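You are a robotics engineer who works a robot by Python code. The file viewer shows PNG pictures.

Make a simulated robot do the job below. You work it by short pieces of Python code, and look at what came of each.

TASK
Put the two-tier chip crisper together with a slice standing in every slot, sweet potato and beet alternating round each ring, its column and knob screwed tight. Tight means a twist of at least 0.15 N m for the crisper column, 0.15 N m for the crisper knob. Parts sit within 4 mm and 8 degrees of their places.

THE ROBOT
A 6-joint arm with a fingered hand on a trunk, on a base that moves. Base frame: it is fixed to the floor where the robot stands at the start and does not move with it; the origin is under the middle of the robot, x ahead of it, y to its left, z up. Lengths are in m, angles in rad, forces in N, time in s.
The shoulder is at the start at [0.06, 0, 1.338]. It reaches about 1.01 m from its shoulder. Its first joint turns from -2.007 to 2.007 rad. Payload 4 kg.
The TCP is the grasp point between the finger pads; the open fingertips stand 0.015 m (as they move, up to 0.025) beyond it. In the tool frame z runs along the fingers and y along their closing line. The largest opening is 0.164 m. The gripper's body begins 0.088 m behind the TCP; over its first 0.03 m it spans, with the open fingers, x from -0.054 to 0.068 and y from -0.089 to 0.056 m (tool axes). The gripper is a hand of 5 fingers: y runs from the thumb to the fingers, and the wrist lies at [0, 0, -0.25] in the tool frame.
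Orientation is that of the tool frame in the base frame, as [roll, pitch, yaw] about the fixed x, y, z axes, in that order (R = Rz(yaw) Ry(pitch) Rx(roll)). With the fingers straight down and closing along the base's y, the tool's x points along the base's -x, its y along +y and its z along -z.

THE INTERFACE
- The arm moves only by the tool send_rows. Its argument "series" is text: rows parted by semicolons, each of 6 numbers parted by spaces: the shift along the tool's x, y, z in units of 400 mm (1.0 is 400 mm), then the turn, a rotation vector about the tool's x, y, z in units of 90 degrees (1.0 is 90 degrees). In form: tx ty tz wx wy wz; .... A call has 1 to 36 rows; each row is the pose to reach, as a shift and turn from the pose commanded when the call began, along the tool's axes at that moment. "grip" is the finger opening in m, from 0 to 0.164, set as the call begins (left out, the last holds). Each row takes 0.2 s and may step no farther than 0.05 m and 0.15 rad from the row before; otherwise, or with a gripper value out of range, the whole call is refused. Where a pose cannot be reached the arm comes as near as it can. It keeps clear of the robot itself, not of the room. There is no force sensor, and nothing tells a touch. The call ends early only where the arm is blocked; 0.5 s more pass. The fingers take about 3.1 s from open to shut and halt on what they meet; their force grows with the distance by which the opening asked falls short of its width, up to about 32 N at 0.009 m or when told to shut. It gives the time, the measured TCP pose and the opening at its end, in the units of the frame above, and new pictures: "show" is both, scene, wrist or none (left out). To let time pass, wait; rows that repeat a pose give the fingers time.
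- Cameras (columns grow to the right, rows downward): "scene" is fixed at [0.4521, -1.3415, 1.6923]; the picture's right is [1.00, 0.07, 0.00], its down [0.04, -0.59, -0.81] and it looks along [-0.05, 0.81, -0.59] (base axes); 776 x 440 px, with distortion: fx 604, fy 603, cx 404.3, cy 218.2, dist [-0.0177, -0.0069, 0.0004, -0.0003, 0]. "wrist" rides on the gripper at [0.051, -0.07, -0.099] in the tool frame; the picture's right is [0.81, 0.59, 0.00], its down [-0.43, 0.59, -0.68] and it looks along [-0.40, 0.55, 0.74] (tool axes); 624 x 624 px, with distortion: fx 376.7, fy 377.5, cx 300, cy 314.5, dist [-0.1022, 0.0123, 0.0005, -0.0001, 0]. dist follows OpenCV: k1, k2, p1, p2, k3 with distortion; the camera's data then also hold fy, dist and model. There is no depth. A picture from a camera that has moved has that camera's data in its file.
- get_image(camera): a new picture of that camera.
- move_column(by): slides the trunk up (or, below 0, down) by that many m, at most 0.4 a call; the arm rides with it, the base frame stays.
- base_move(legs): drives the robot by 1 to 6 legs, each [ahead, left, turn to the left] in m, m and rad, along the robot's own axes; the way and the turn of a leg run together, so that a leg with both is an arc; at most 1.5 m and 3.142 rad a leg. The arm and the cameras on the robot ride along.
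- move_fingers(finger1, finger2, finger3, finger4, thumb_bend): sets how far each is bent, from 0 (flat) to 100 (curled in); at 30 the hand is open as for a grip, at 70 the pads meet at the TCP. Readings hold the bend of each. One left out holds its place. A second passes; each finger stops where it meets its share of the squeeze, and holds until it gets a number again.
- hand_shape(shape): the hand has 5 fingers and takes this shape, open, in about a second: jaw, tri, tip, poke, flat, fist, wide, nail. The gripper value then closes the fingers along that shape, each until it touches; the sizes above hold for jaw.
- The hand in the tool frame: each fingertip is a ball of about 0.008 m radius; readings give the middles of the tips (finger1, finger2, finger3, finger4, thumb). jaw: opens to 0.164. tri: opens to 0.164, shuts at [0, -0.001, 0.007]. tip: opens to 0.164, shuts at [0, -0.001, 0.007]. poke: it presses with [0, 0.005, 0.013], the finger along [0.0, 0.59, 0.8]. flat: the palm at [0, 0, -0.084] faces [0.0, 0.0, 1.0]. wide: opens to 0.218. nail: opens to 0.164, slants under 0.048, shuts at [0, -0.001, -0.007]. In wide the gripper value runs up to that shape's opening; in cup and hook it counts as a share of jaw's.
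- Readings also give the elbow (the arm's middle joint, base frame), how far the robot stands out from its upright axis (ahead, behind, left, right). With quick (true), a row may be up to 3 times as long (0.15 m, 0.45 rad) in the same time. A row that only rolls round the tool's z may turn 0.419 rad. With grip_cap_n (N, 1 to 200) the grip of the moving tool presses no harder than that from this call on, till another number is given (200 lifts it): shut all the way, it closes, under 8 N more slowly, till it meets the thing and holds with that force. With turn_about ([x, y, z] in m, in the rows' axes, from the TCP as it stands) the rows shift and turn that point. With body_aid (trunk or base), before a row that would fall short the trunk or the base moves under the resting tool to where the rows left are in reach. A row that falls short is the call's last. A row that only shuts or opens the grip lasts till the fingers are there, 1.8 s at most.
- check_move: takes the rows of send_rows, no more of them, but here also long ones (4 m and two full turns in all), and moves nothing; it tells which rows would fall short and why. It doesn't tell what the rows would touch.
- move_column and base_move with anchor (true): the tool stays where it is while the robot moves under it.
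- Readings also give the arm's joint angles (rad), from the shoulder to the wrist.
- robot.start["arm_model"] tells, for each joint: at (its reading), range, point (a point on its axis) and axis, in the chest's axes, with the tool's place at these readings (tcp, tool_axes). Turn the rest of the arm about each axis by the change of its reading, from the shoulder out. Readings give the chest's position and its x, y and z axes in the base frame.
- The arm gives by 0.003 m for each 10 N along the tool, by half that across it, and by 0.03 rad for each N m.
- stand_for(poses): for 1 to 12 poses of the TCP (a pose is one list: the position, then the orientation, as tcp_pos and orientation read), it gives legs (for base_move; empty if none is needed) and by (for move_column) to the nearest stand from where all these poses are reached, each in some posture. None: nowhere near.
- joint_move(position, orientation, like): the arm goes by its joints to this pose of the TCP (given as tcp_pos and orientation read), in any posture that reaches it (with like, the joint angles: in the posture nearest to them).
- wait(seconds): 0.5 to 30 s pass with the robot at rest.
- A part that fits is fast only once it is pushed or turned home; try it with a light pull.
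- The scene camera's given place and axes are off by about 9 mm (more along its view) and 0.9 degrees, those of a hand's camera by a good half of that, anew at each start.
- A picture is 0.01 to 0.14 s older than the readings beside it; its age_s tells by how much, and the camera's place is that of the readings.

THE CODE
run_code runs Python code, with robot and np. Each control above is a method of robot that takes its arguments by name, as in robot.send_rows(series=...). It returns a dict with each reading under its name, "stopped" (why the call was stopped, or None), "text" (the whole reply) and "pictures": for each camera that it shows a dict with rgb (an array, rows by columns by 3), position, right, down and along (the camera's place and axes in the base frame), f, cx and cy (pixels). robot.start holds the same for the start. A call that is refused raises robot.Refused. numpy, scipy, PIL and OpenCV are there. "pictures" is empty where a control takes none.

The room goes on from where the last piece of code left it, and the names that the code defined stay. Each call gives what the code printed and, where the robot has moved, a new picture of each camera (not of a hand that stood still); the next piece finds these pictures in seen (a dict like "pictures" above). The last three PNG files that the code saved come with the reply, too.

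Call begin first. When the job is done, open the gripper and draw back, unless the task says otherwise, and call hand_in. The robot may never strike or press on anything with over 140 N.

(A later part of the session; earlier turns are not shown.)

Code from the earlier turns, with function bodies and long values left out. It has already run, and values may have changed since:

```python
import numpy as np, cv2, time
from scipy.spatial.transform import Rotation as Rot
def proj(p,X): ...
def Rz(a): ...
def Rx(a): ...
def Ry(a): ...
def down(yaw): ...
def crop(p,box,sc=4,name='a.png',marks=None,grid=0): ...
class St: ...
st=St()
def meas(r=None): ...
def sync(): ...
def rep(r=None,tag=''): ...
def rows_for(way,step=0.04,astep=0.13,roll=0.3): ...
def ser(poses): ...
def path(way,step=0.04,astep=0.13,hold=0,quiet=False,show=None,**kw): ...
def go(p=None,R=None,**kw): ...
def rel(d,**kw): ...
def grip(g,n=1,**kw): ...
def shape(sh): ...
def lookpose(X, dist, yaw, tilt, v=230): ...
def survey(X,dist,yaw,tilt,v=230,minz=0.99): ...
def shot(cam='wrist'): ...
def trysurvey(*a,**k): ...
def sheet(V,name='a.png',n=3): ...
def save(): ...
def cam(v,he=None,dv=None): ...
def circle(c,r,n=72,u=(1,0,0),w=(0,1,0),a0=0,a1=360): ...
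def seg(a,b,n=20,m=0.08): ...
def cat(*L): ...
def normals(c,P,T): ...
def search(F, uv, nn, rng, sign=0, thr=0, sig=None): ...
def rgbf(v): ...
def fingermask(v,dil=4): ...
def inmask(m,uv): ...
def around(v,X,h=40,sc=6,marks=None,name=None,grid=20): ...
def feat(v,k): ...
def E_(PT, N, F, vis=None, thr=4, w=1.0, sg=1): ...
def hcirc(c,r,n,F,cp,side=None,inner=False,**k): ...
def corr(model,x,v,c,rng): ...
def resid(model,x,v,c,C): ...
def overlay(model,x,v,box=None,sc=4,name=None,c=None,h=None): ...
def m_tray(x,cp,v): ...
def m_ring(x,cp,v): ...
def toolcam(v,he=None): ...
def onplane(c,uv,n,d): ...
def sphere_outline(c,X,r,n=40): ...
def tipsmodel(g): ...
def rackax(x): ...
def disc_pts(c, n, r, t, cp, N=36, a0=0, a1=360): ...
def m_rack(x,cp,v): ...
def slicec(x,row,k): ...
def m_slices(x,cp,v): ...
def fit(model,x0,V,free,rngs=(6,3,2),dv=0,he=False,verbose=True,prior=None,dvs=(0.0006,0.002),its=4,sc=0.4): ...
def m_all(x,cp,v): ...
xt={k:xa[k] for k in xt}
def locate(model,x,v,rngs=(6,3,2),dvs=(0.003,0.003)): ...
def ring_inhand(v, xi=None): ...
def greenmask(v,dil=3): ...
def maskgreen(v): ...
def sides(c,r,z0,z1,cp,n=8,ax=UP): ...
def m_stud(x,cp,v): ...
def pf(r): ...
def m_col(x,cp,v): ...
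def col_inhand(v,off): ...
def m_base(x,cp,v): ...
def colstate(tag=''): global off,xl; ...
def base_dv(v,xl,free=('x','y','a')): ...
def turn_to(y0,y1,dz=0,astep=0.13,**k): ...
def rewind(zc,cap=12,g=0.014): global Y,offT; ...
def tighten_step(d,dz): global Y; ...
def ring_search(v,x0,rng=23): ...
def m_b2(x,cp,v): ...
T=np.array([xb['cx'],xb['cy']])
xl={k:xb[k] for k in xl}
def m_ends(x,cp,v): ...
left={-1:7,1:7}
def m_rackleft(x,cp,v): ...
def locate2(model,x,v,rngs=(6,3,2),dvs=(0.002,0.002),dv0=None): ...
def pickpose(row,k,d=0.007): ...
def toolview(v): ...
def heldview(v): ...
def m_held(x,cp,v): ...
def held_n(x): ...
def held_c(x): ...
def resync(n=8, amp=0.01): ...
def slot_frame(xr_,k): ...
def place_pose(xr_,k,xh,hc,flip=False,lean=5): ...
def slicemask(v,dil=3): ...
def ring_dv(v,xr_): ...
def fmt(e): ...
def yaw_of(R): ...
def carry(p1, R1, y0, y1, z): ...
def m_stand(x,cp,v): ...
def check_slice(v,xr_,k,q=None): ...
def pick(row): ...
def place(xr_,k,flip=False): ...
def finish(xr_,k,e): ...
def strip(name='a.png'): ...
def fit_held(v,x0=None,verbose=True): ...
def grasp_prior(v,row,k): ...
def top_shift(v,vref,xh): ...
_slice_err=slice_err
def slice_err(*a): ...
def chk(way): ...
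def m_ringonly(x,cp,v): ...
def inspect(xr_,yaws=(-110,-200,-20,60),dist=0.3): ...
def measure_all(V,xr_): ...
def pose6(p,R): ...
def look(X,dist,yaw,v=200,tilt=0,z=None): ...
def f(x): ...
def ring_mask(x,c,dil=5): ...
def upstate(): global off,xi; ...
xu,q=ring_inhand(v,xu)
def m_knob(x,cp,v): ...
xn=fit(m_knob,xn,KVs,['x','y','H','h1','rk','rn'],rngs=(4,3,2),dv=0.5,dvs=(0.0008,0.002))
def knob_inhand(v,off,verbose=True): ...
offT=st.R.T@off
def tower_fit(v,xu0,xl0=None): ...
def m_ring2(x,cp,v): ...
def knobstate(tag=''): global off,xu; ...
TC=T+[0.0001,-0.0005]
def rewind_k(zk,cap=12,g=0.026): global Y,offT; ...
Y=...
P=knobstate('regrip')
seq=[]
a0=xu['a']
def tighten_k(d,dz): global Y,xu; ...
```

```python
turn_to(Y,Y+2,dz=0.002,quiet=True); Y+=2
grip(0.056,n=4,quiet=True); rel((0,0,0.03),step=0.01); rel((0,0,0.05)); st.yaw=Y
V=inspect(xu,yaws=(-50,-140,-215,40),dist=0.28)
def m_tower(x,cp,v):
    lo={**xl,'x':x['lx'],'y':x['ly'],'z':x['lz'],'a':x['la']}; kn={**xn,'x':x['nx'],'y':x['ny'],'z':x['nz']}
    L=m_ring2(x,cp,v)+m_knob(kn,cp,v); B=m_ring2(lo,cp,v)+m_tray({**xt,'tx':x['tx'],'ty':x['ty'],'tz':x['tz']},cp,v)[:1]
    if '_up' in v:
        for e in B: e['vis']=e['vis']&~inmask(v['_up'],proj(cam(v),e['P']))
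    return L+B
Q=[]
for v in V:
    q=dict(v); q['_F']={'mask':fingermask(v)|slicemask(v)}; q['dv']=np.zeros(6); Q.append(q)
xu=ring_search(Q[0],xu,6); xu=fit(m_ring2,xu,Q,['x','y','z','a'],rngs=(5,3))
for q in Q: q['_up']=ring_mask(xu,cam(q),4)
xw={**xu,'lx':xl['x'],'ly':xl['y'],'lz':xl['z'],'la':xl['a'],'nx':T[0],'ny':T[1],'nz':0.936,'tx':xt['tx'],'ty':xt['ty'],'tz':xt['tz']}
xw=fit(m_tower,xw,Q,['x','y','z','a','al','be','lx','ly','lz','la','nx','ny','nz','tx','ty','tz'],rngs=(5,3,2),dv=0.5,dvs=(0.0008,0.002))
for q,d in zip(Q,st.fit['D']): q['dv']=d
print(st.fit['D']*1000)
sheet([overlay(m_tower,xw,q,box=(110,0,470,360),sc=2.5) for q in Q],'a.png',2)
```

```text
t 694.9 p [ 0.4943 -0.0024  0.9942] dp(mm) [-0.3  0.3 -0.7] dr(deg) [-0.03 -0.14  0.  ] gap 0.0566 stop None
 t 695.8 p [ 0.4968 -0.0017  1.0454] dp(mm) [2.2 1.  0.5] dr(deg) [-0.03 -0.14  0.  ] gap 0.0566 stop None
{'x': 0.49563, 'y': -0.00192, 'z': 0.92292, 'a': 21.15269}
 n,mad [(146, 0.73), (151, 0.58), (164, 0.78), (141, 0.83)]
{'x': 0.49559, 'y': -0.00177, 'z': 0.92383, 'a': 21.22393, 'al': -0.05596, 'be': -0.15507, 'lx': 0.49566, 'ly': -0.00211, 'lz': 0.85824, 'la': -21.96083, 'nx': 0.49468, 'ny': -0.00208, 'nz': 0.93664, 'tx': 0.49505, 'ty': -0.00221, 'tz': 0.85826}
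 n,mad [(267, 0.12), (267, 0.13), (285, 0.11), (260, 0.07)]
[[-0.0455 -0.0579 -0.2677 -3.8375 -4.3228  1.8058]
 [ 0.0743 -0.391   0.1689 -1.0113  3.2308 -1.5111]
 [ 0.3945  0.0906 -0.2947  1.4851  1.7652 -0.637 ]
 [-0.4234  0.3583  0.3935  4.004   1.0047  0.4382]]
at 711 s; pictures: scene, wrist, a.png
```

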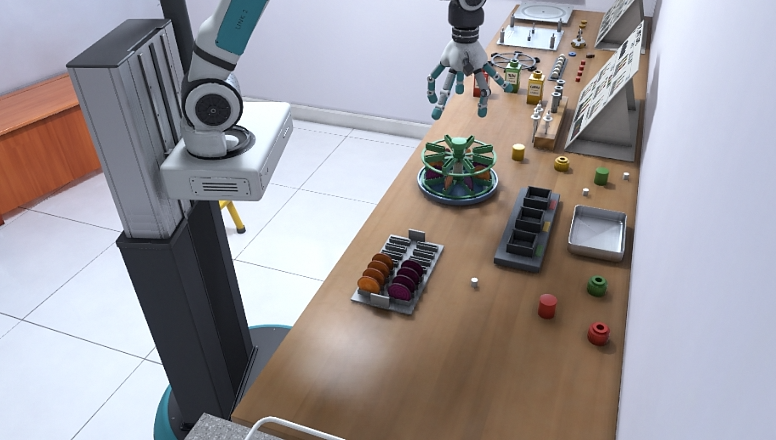

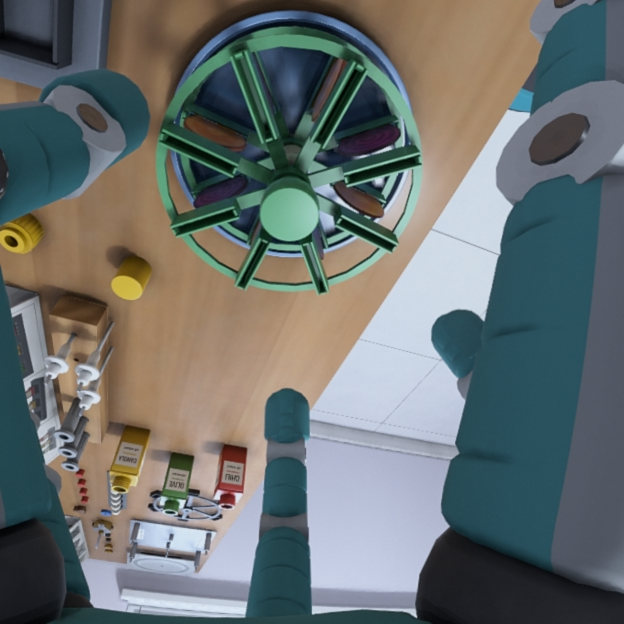

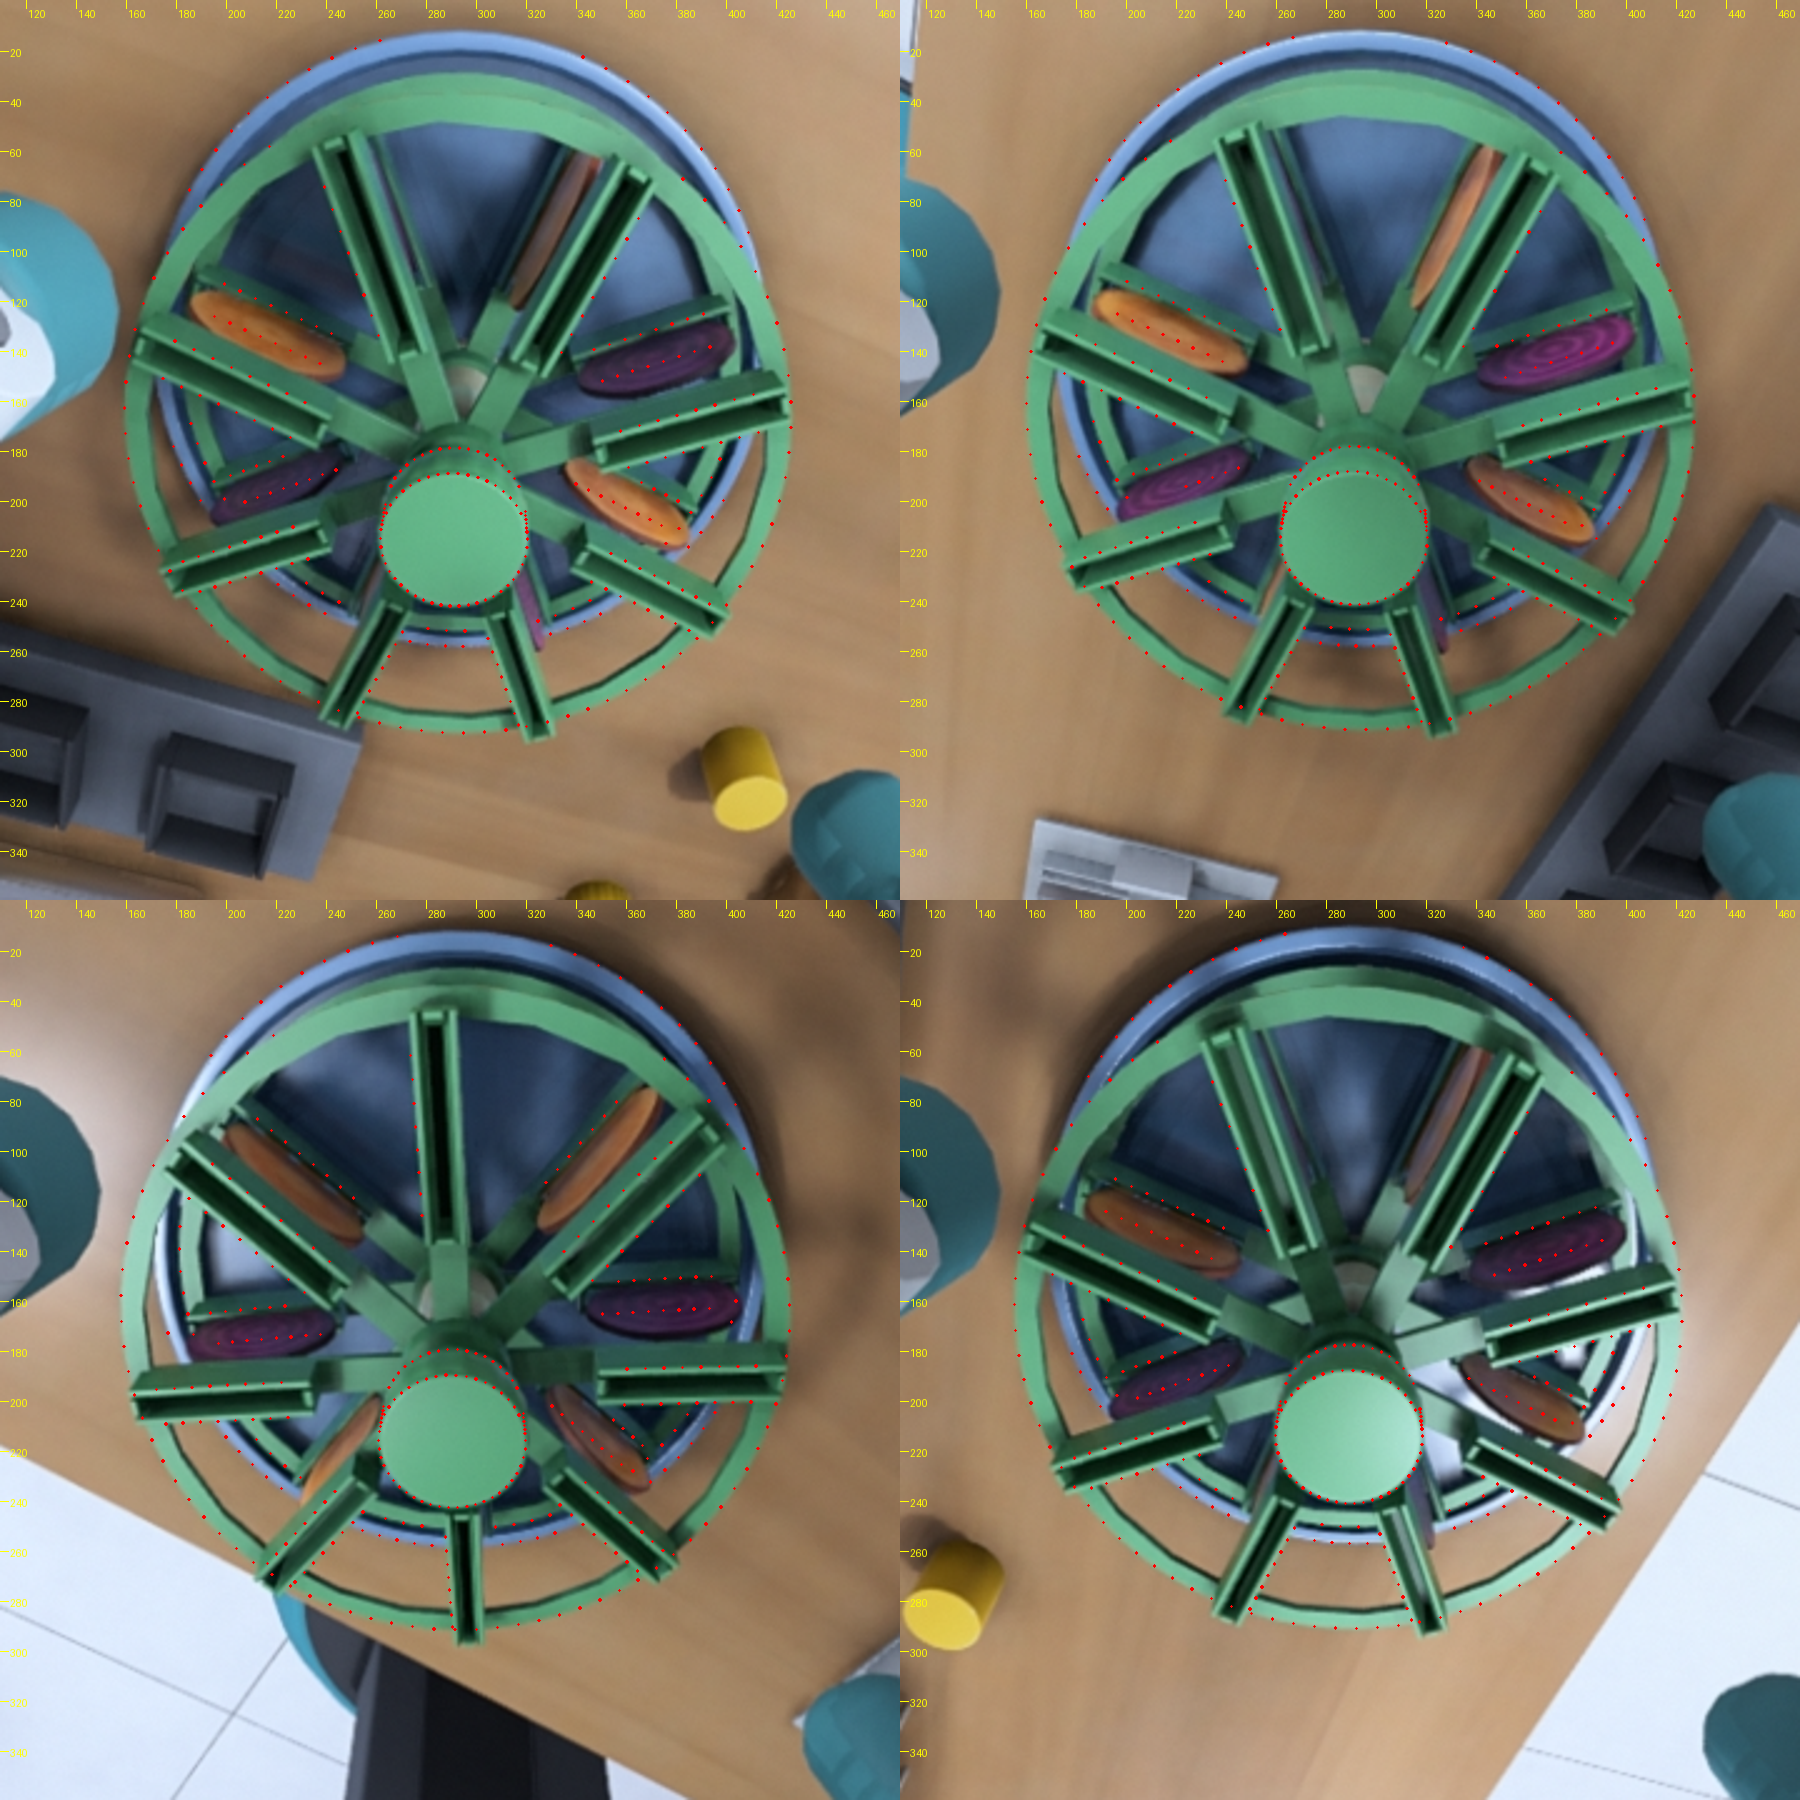

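```python
xu={k:xw[k] for k in xu}; xu.update(al=0.,be=0.,a=xw['a']-45,z=0.9236)
xl.update(x=xw['lx'],y=xw['ly'],z=xw['lz'],a=xw['la']); xt.update(tx=xw['tx'],ty=xw['ty'],tz=xw['tz'])
st.zt=1.07; print(left)
try:
    pick(1); place(xu,-1,flip=True); strip('b.png')
    pick(-1); place(xu,0)
finally: strip()
```

```text
{-1: 3, 1: 3}
pick 1 3 dv [0.2 0.1 0.8] inl 75 target res [ 1.7  2.7 -0.   0.3  0.4 -0.9  0.2 -2.8]
 at grasp: slice in tool [-0.9 -0.4 24.4] n 75 mad 0.25
 held c(mm) [-0.8 -0.5 24. ] hy 0.1 hd 17.0 ta 2.2 tb -1.2 inl 60 61 mad 0.8
 held c(mm) [-0.6 -0.1 23.9] hy 0.3 hd 17.0 ta 1.3 tb 0.2 inl 76 76 mad 0.7
 hover rad -0.5 tan -0.3 bot -0.5 h 43.0 lean -0.4 yaw -1.0 n 67 73
 entry rad 0.4 tan 1.2 bot 1.0 h 35.8 lean -0.5 yaw -1.0 shift px 0.1
 seat rad -0.9 tan -0.2 bot -0.4 h 28.1 lean -0.5 yaw -1.1
slot -1 stands: rad -2.2 tan -0.4 h 27.5 lean -0.0 inl 15
slot -1 stands: rad -2.2 tan -0.5 h 27.6 lean 0.8 inl 34
pick -1 3 dv [ 0.3 -1.1  0.7] inl 84 target res [ 1.3  2.3  2.9  0.3  0.3 -1.5]
 at grasp: slice in tool [-0.3 -0.2 23.8] n 61 mad 0.27
 held c(mm) [-0.1 -0.6 23.1] hy 0.5 hd 16.1 ta 4.0 tb -0.4 inl 45 46 mad 0.9
 held c(mm) [ 0.1 -0.9 23. ] hy 0.6 hd 16.0 ta 5.4 tb 0.3 inl 55 55 mad 0.7
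 hover rad 0.9 tan 0.5 bot 0.6 h 44.1 lean 0.2 yaw 0.1 n 65 66
 entry rad -0.1 tan -0.2 bot -0.2 h 34.4 lean 0.2 yaw 0.1 shift px 0.0
 seat rad -1.1 tan 0.1 bot 0.1 h 28.8 lean 0.1 yaw 0.1
slot 0 stands: rad -1.9 tan 0.1 h 27.7 lean -0.6 inl 15
slot 0 stands: rad -1.5 tan 0.9 h 29.0 lean -0.4 inl 31
at 763 s; pictures: scene, wrist, b.png, a.png
```

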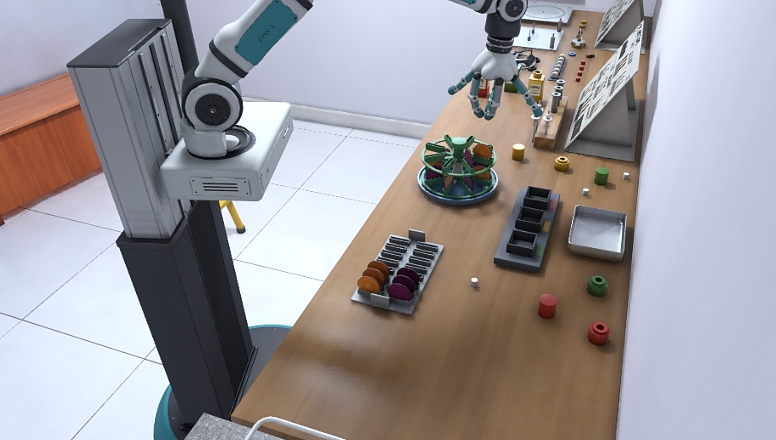

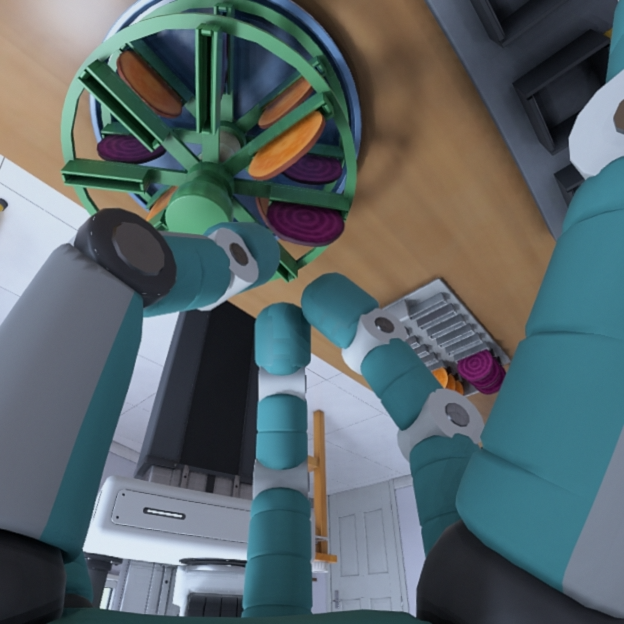

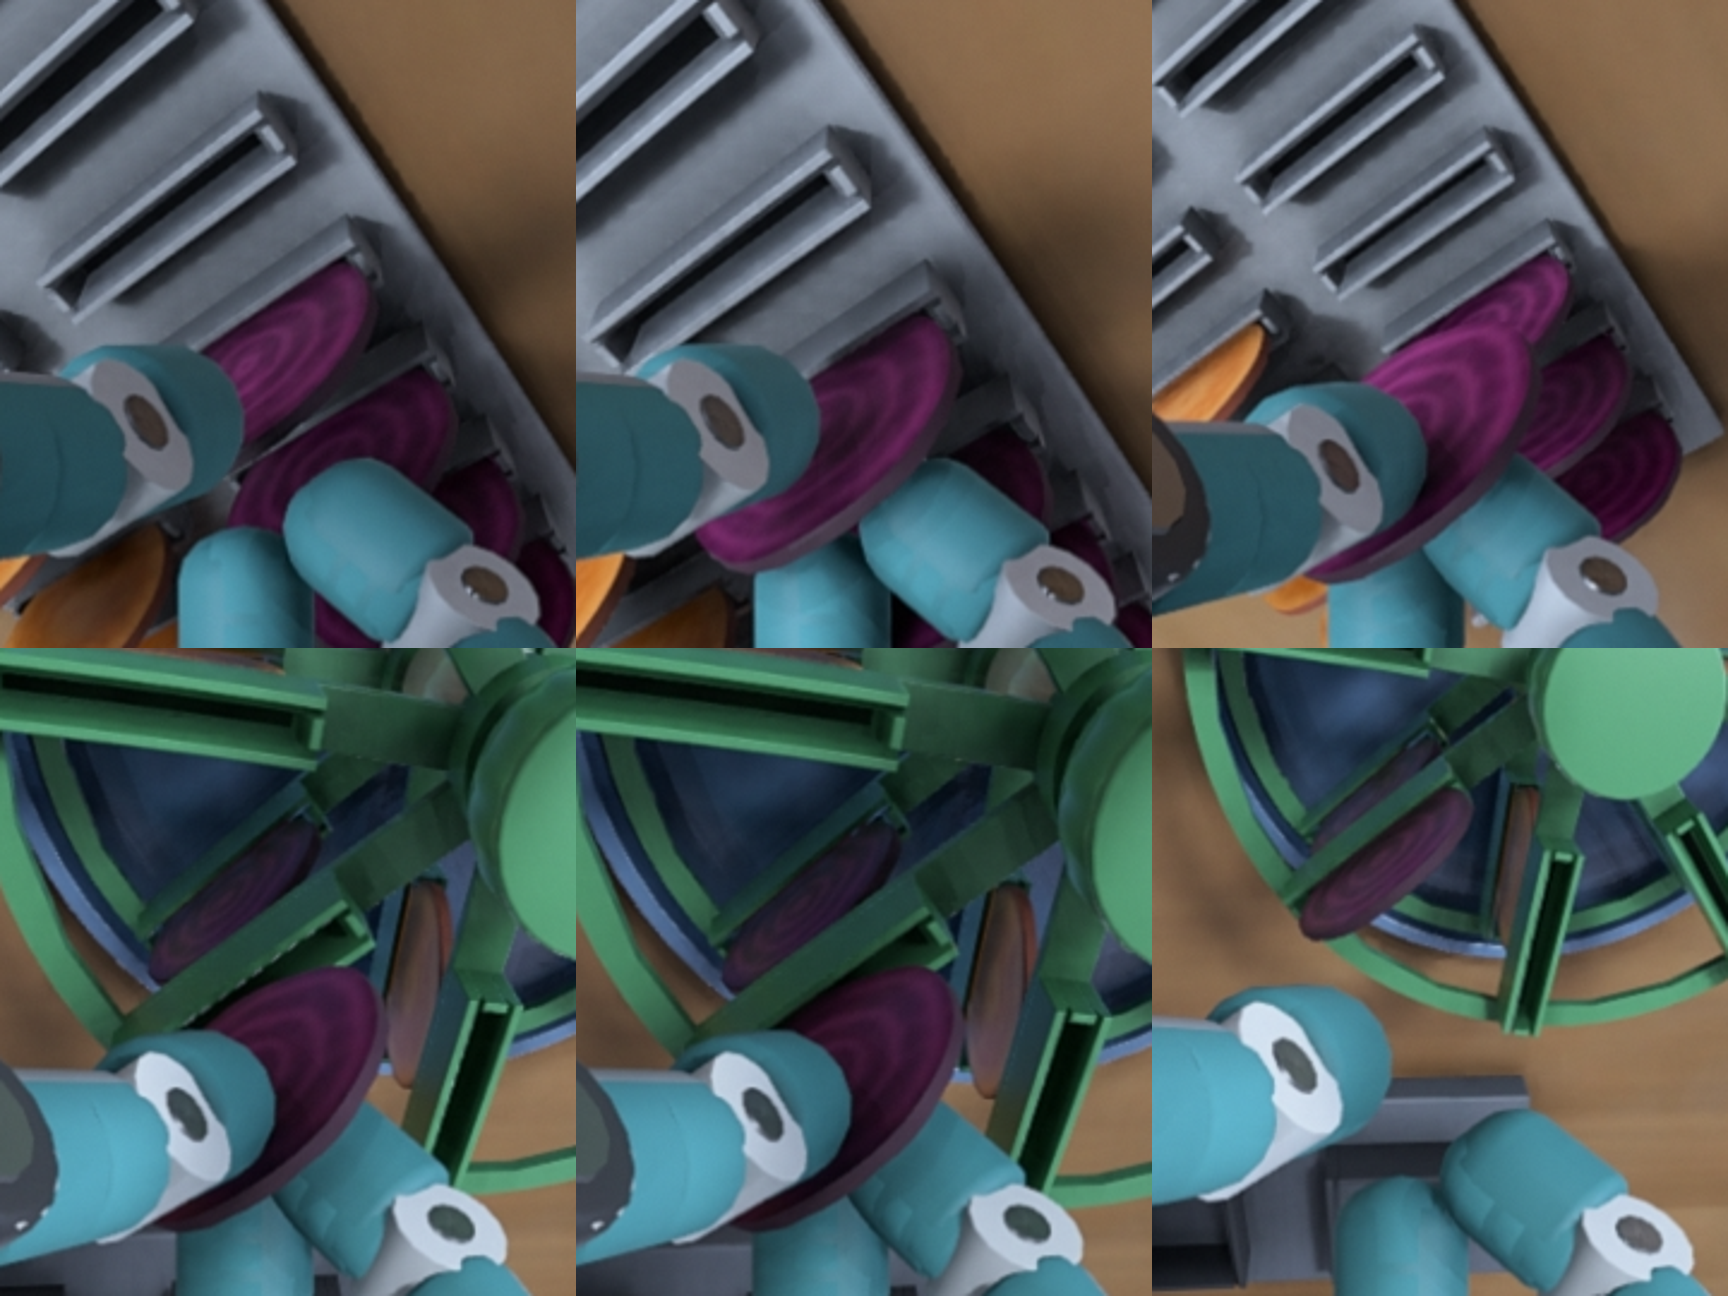

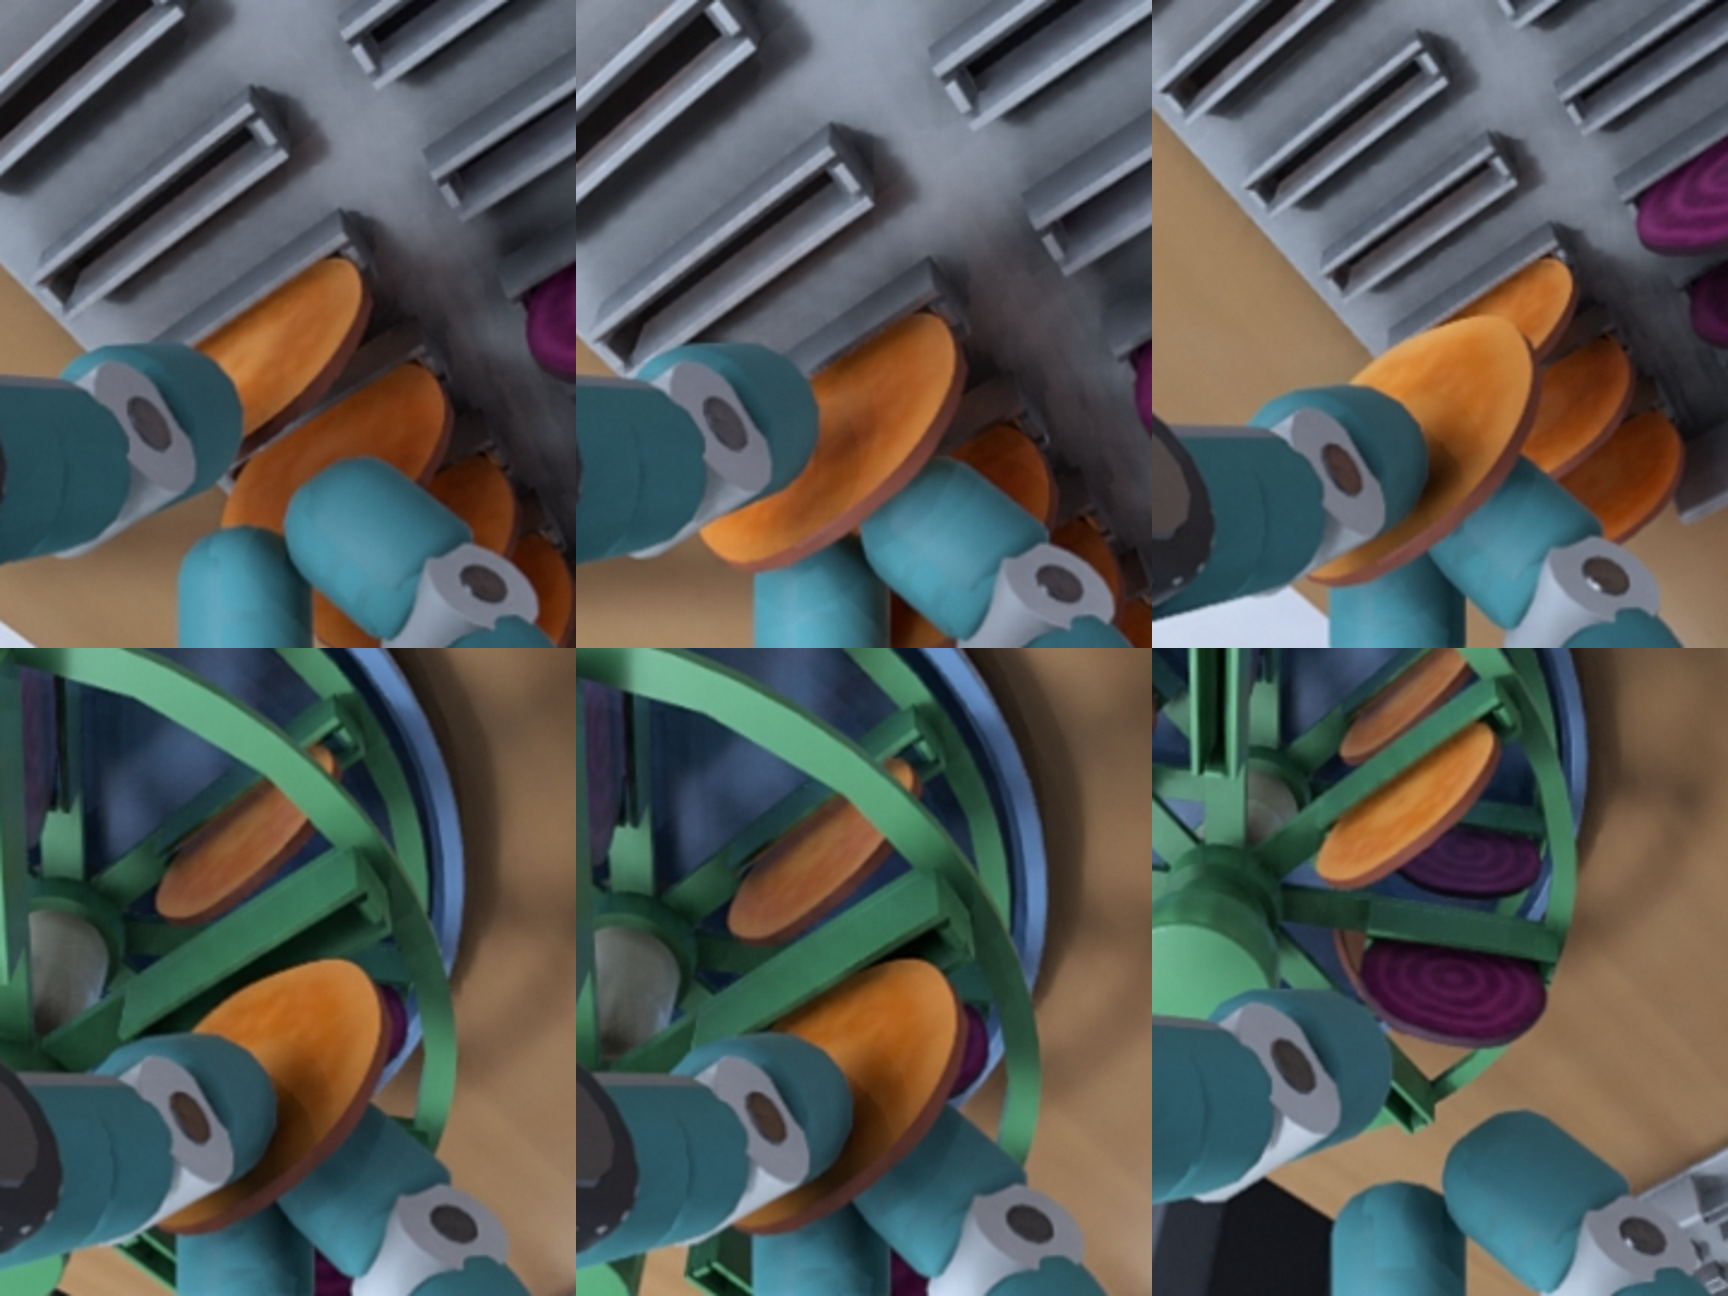

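```python
def slice_err(*a):
    e=_slice_err(*a); e['rad']-=0.0013; return e
try:
    pick(1); place(xu,1); strip('b.png')
    pick(-1); place(xu,2)
finally: strip()
```

```text
pick 1 2 dv [-0.5  0.1 -0.3] inl 57 target res [ 1.5  2.6 -0.  -0.  -0.2 -0.1  0.2  0.4 -2.3 -0.8  0.4 -2.4]
 at grasp: slice in tool [-1.   0.9 24.5] n 61 mad 0.24
 held c(mm) [-0.9 -0.4 24.3] hy -0.1 hd 17.3 ta 1.0 tb -0.7 inl 55 57 mad 0.7
 held c(mm) [-0.9 -0.1 24.1] hy 0.1 hd 17.1 ta 0.7 tb -0.1 inl 51 53 mad 0.5
 hover rad -1.7 tan 0.3 bot 0.1 h 45.5 lean -0.4 yaw -0.2 n 72 67
 entry rad -0.2 tan -0.2 bot -0.4 h 33.6 lean -0.4 yaw -0.1 shift px 0.1
 seat rad -0.0 tan -0.3 bot -0.5 h 28.0 lean -0.4 yaw -0.0
slot 1 stands: rad 0.4 tan 0.1 h 27.2 lean -0.5 inl 14
slot 1 stands: rad 0.3 tan 0.3 h 27.4 lean -0.2 inl 29
pick -1 2 dv [ 1.3 -0.9  0.6] inl 77 target res [ 1.7  2.6  0.1 -0.3 -0.8  0.6  0.5 -0.7  0.3]
 at grasp: slice in tool [ 0.2  0.4 24.4] n 60 mad 0.22
 held c(mm) [ 0.5 -2.3 24.3] hy -0.4 hd 17.4 ta 6.3 tb -0.5 inl 46 47 mad 0.3
 held c(mm) [ 0.9 -2.1 24.2] hy -0.2 hd 17.3 ta 6.3 tb 0.4 inl 51 52 mad 0.7
 hover rad -1.9 tan -0.4 bot -0.1 h 43.9 lean 0.7 yaw -0.0 n 60 68
 entry rad -0.7 tan 0.2 bot 0.5 h 34.6 lean 0.7 yaw -0.1 shift px 0.1
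 seat rad 0.3 tan 0.2 bot 0.5 h 29.1 lean 0.7 yaw -0.1
slot 2 stands: rad -1.2 tan 0.5 h 28.2 lean -1.1 inl 13
slot 2 stands: rad -1.5 tan 0.0 h 24.6 lean 1.6 inl 23
at 808 s; pictures: scene, wrist, b.png, a.png
```

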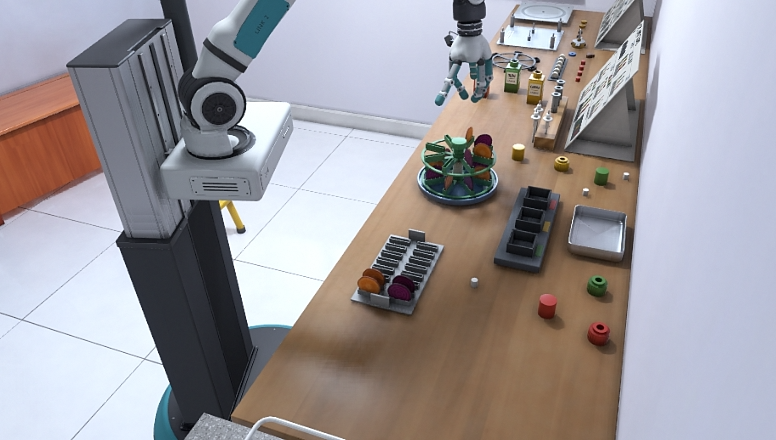

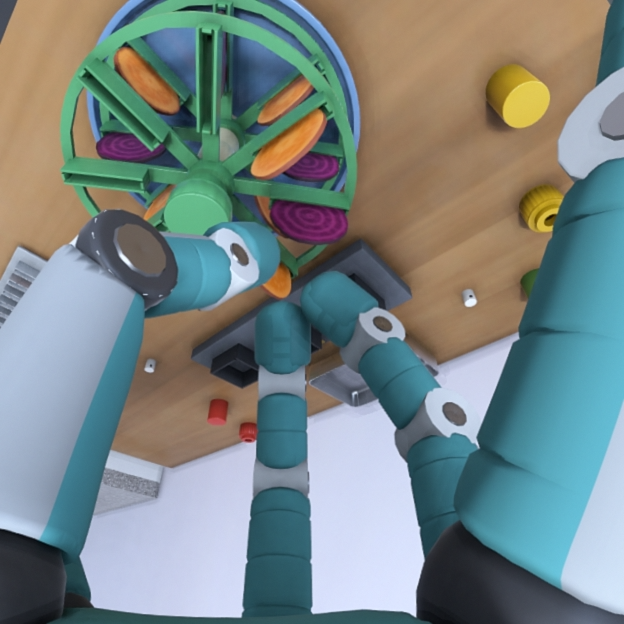

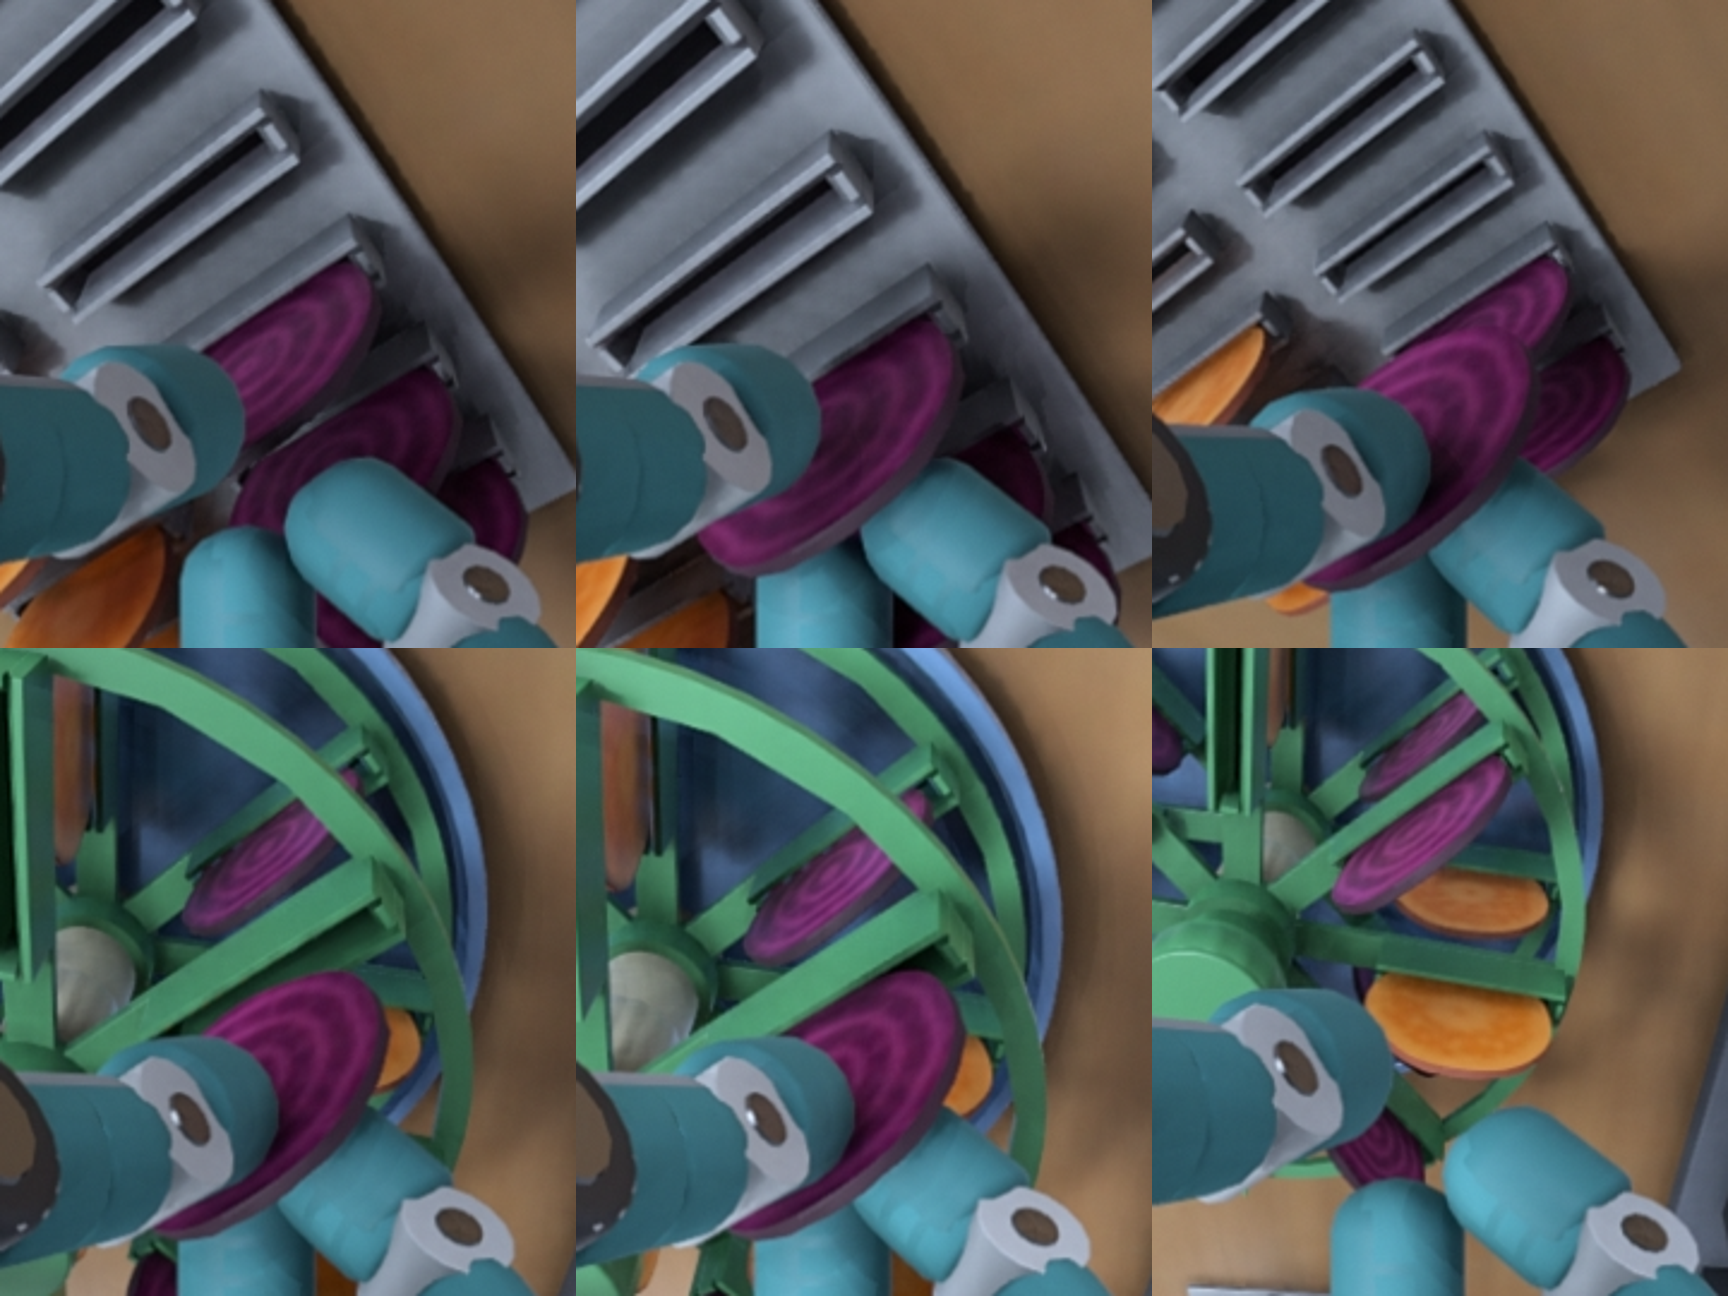

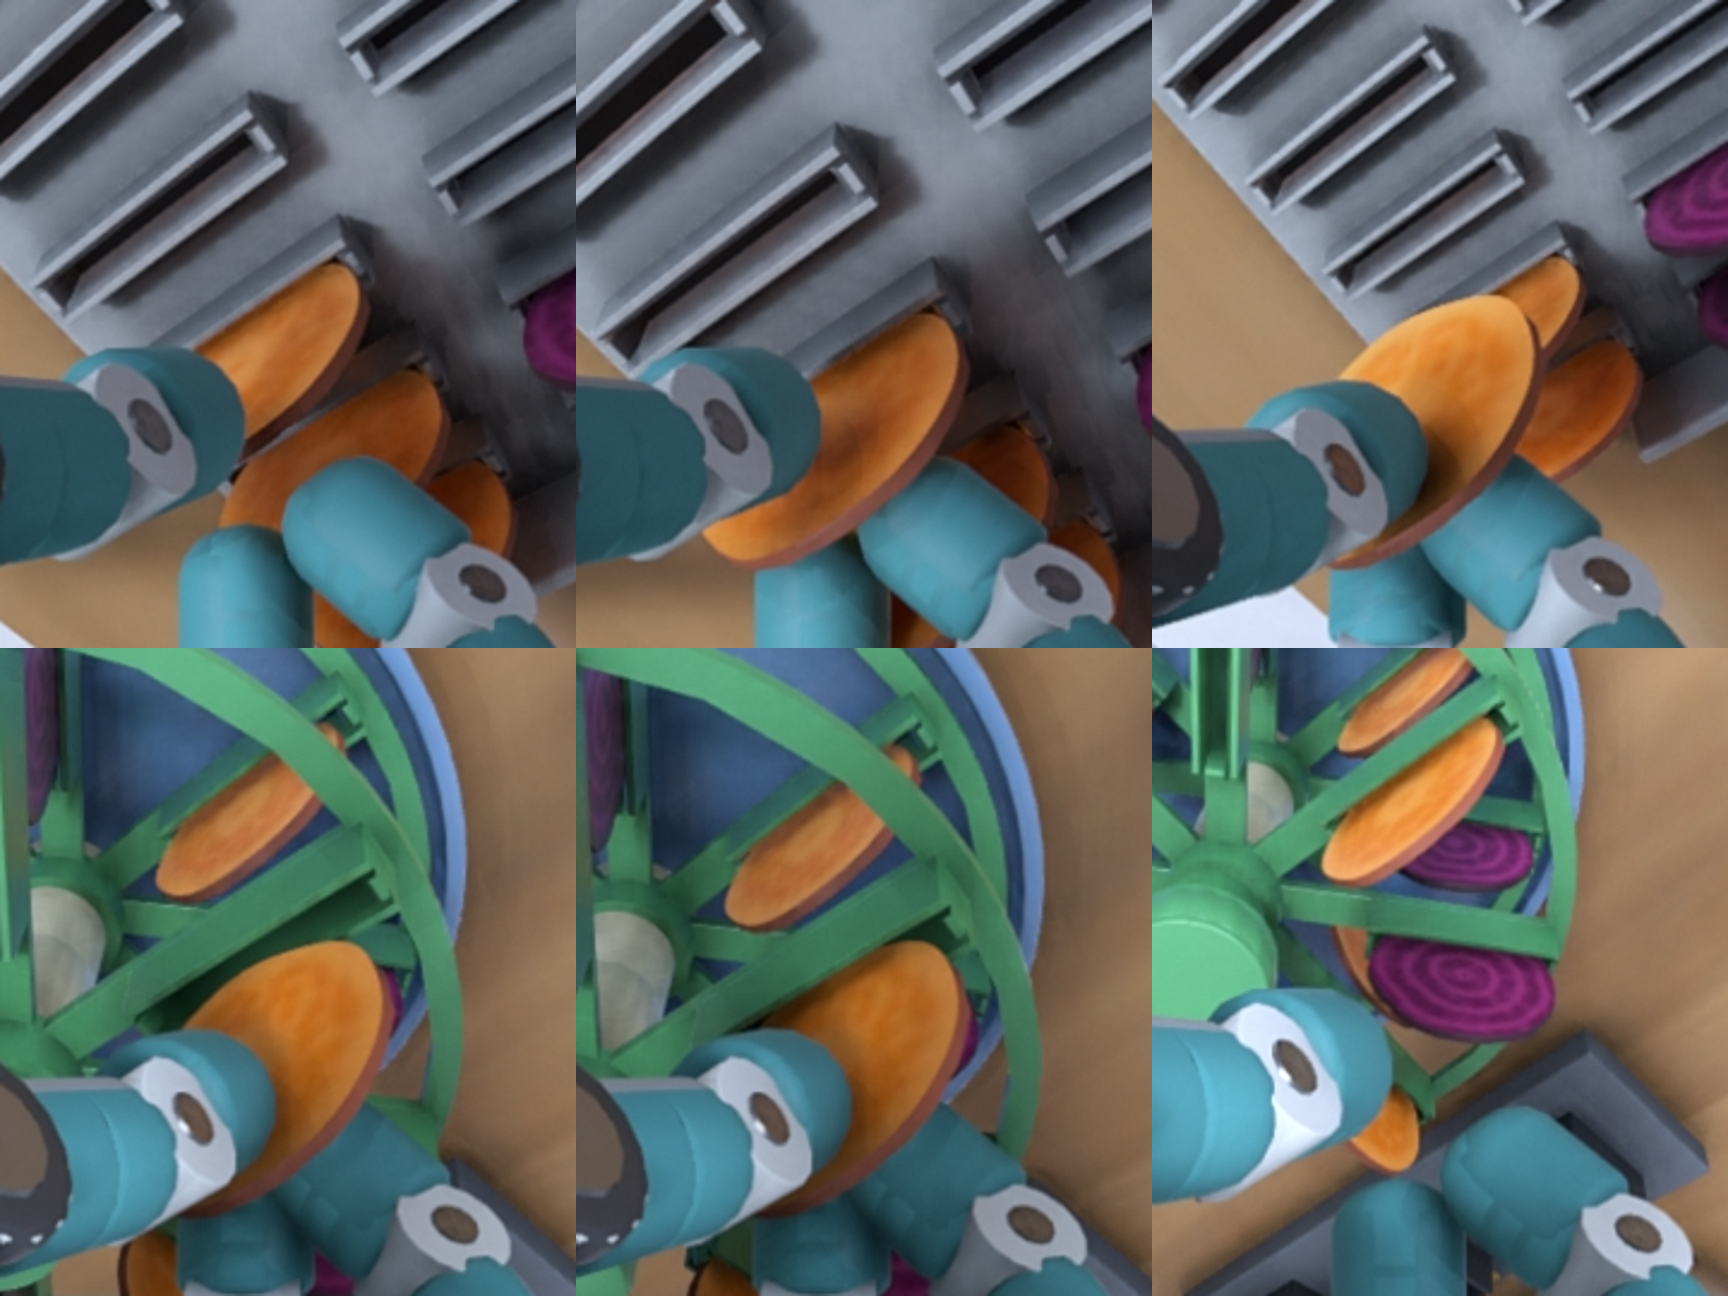

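```python
try:
    pick(1); place(xu,3); strip('b.png')
    pick(-1); place(xu,4)
finally: strip()
```

```text
pick 1 1 dv [ 0.7 -0.1 -0.5] inl 44 target res [ 1.8  2.8  0.1  0.  -0.6  0.5  0.6 -1.8  0.5 -0.1]
 at grasp: slice in tool [ 0.  -1.5 23. ] n 44 mad 0.21
 held c(mm) [-0.2 -1.1 23.1] hy -0.7 hd 16.1 ta 1.4 tb -2.2 inl 59 60 mad 0.7
 held c(mm) [-0.1 -1.  23. ] hy -0.6 hd 16.0 ta 1.5 tb -1.4 inl 58 58 mad 0.4
 hover rad -0.8 tan 0.4 bot 0.6 h 45.8 lean 0.4 yaw 0.1 n 67 66
 entry rad -0.8 tan 0.2 bot 0.4 h 34.4 lean 0.5 yaw 0.2 shift px 0.1
 seat rad -0.2 tan -0.6 bot -0.4 h 27.0 lean 0.5 yaw 0.1
slot 3 stands: rad 0.6 tan 0.2 h 27.7 lean -0.7 inl 16
slot 3 stands: rad 0.5 tan 0.4 h 27.3 lean -0.3 inl 29
pick -1 1 dv [ 0.3 -1.1 -0.8] inl 42 target res [ 1.6  2.7  0.1 -0.1  0.5  0.6 -2.5 -1.3]
 at grasp: slice in tool [ 0.1 -0.4 24.9] n 33 mad 0.19
 held c(mm) [-0.  -1.2 24.6] hy -0.2 hd 17.6 ta 3.1 tb -2.0 inl 58 60 mad 0.5
 held c(mm) [-0.2 -1.2 24.4] hy -0.0 hd 17.4 ta 3.9 tb -1.9 inl 52 52 mad 0.6
 hover rad -1.1 tan 0.2 bot 0.6 h 44.0 lean 1.0 yaw 0.8 n 44 64
 entry rad -0.7 tan -0.0 bot 0.4 h 34.6 lean 1.0 yaw 0.9 shift px 0.0
 seat rad -0.2 tan 0.3 bot 0.7 h 29.0 lean 0.9 yaw 1.0
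slot 4 stands: rad 0.8 tan 0.1 h 27.0 lean -0.7 inl 26
slot 4 stands: rad 0.4 tan -0.1 h 26.5 lean -0.3 inl 25
at 858 s; pictures: scene, wrist, b.png, a.png
```

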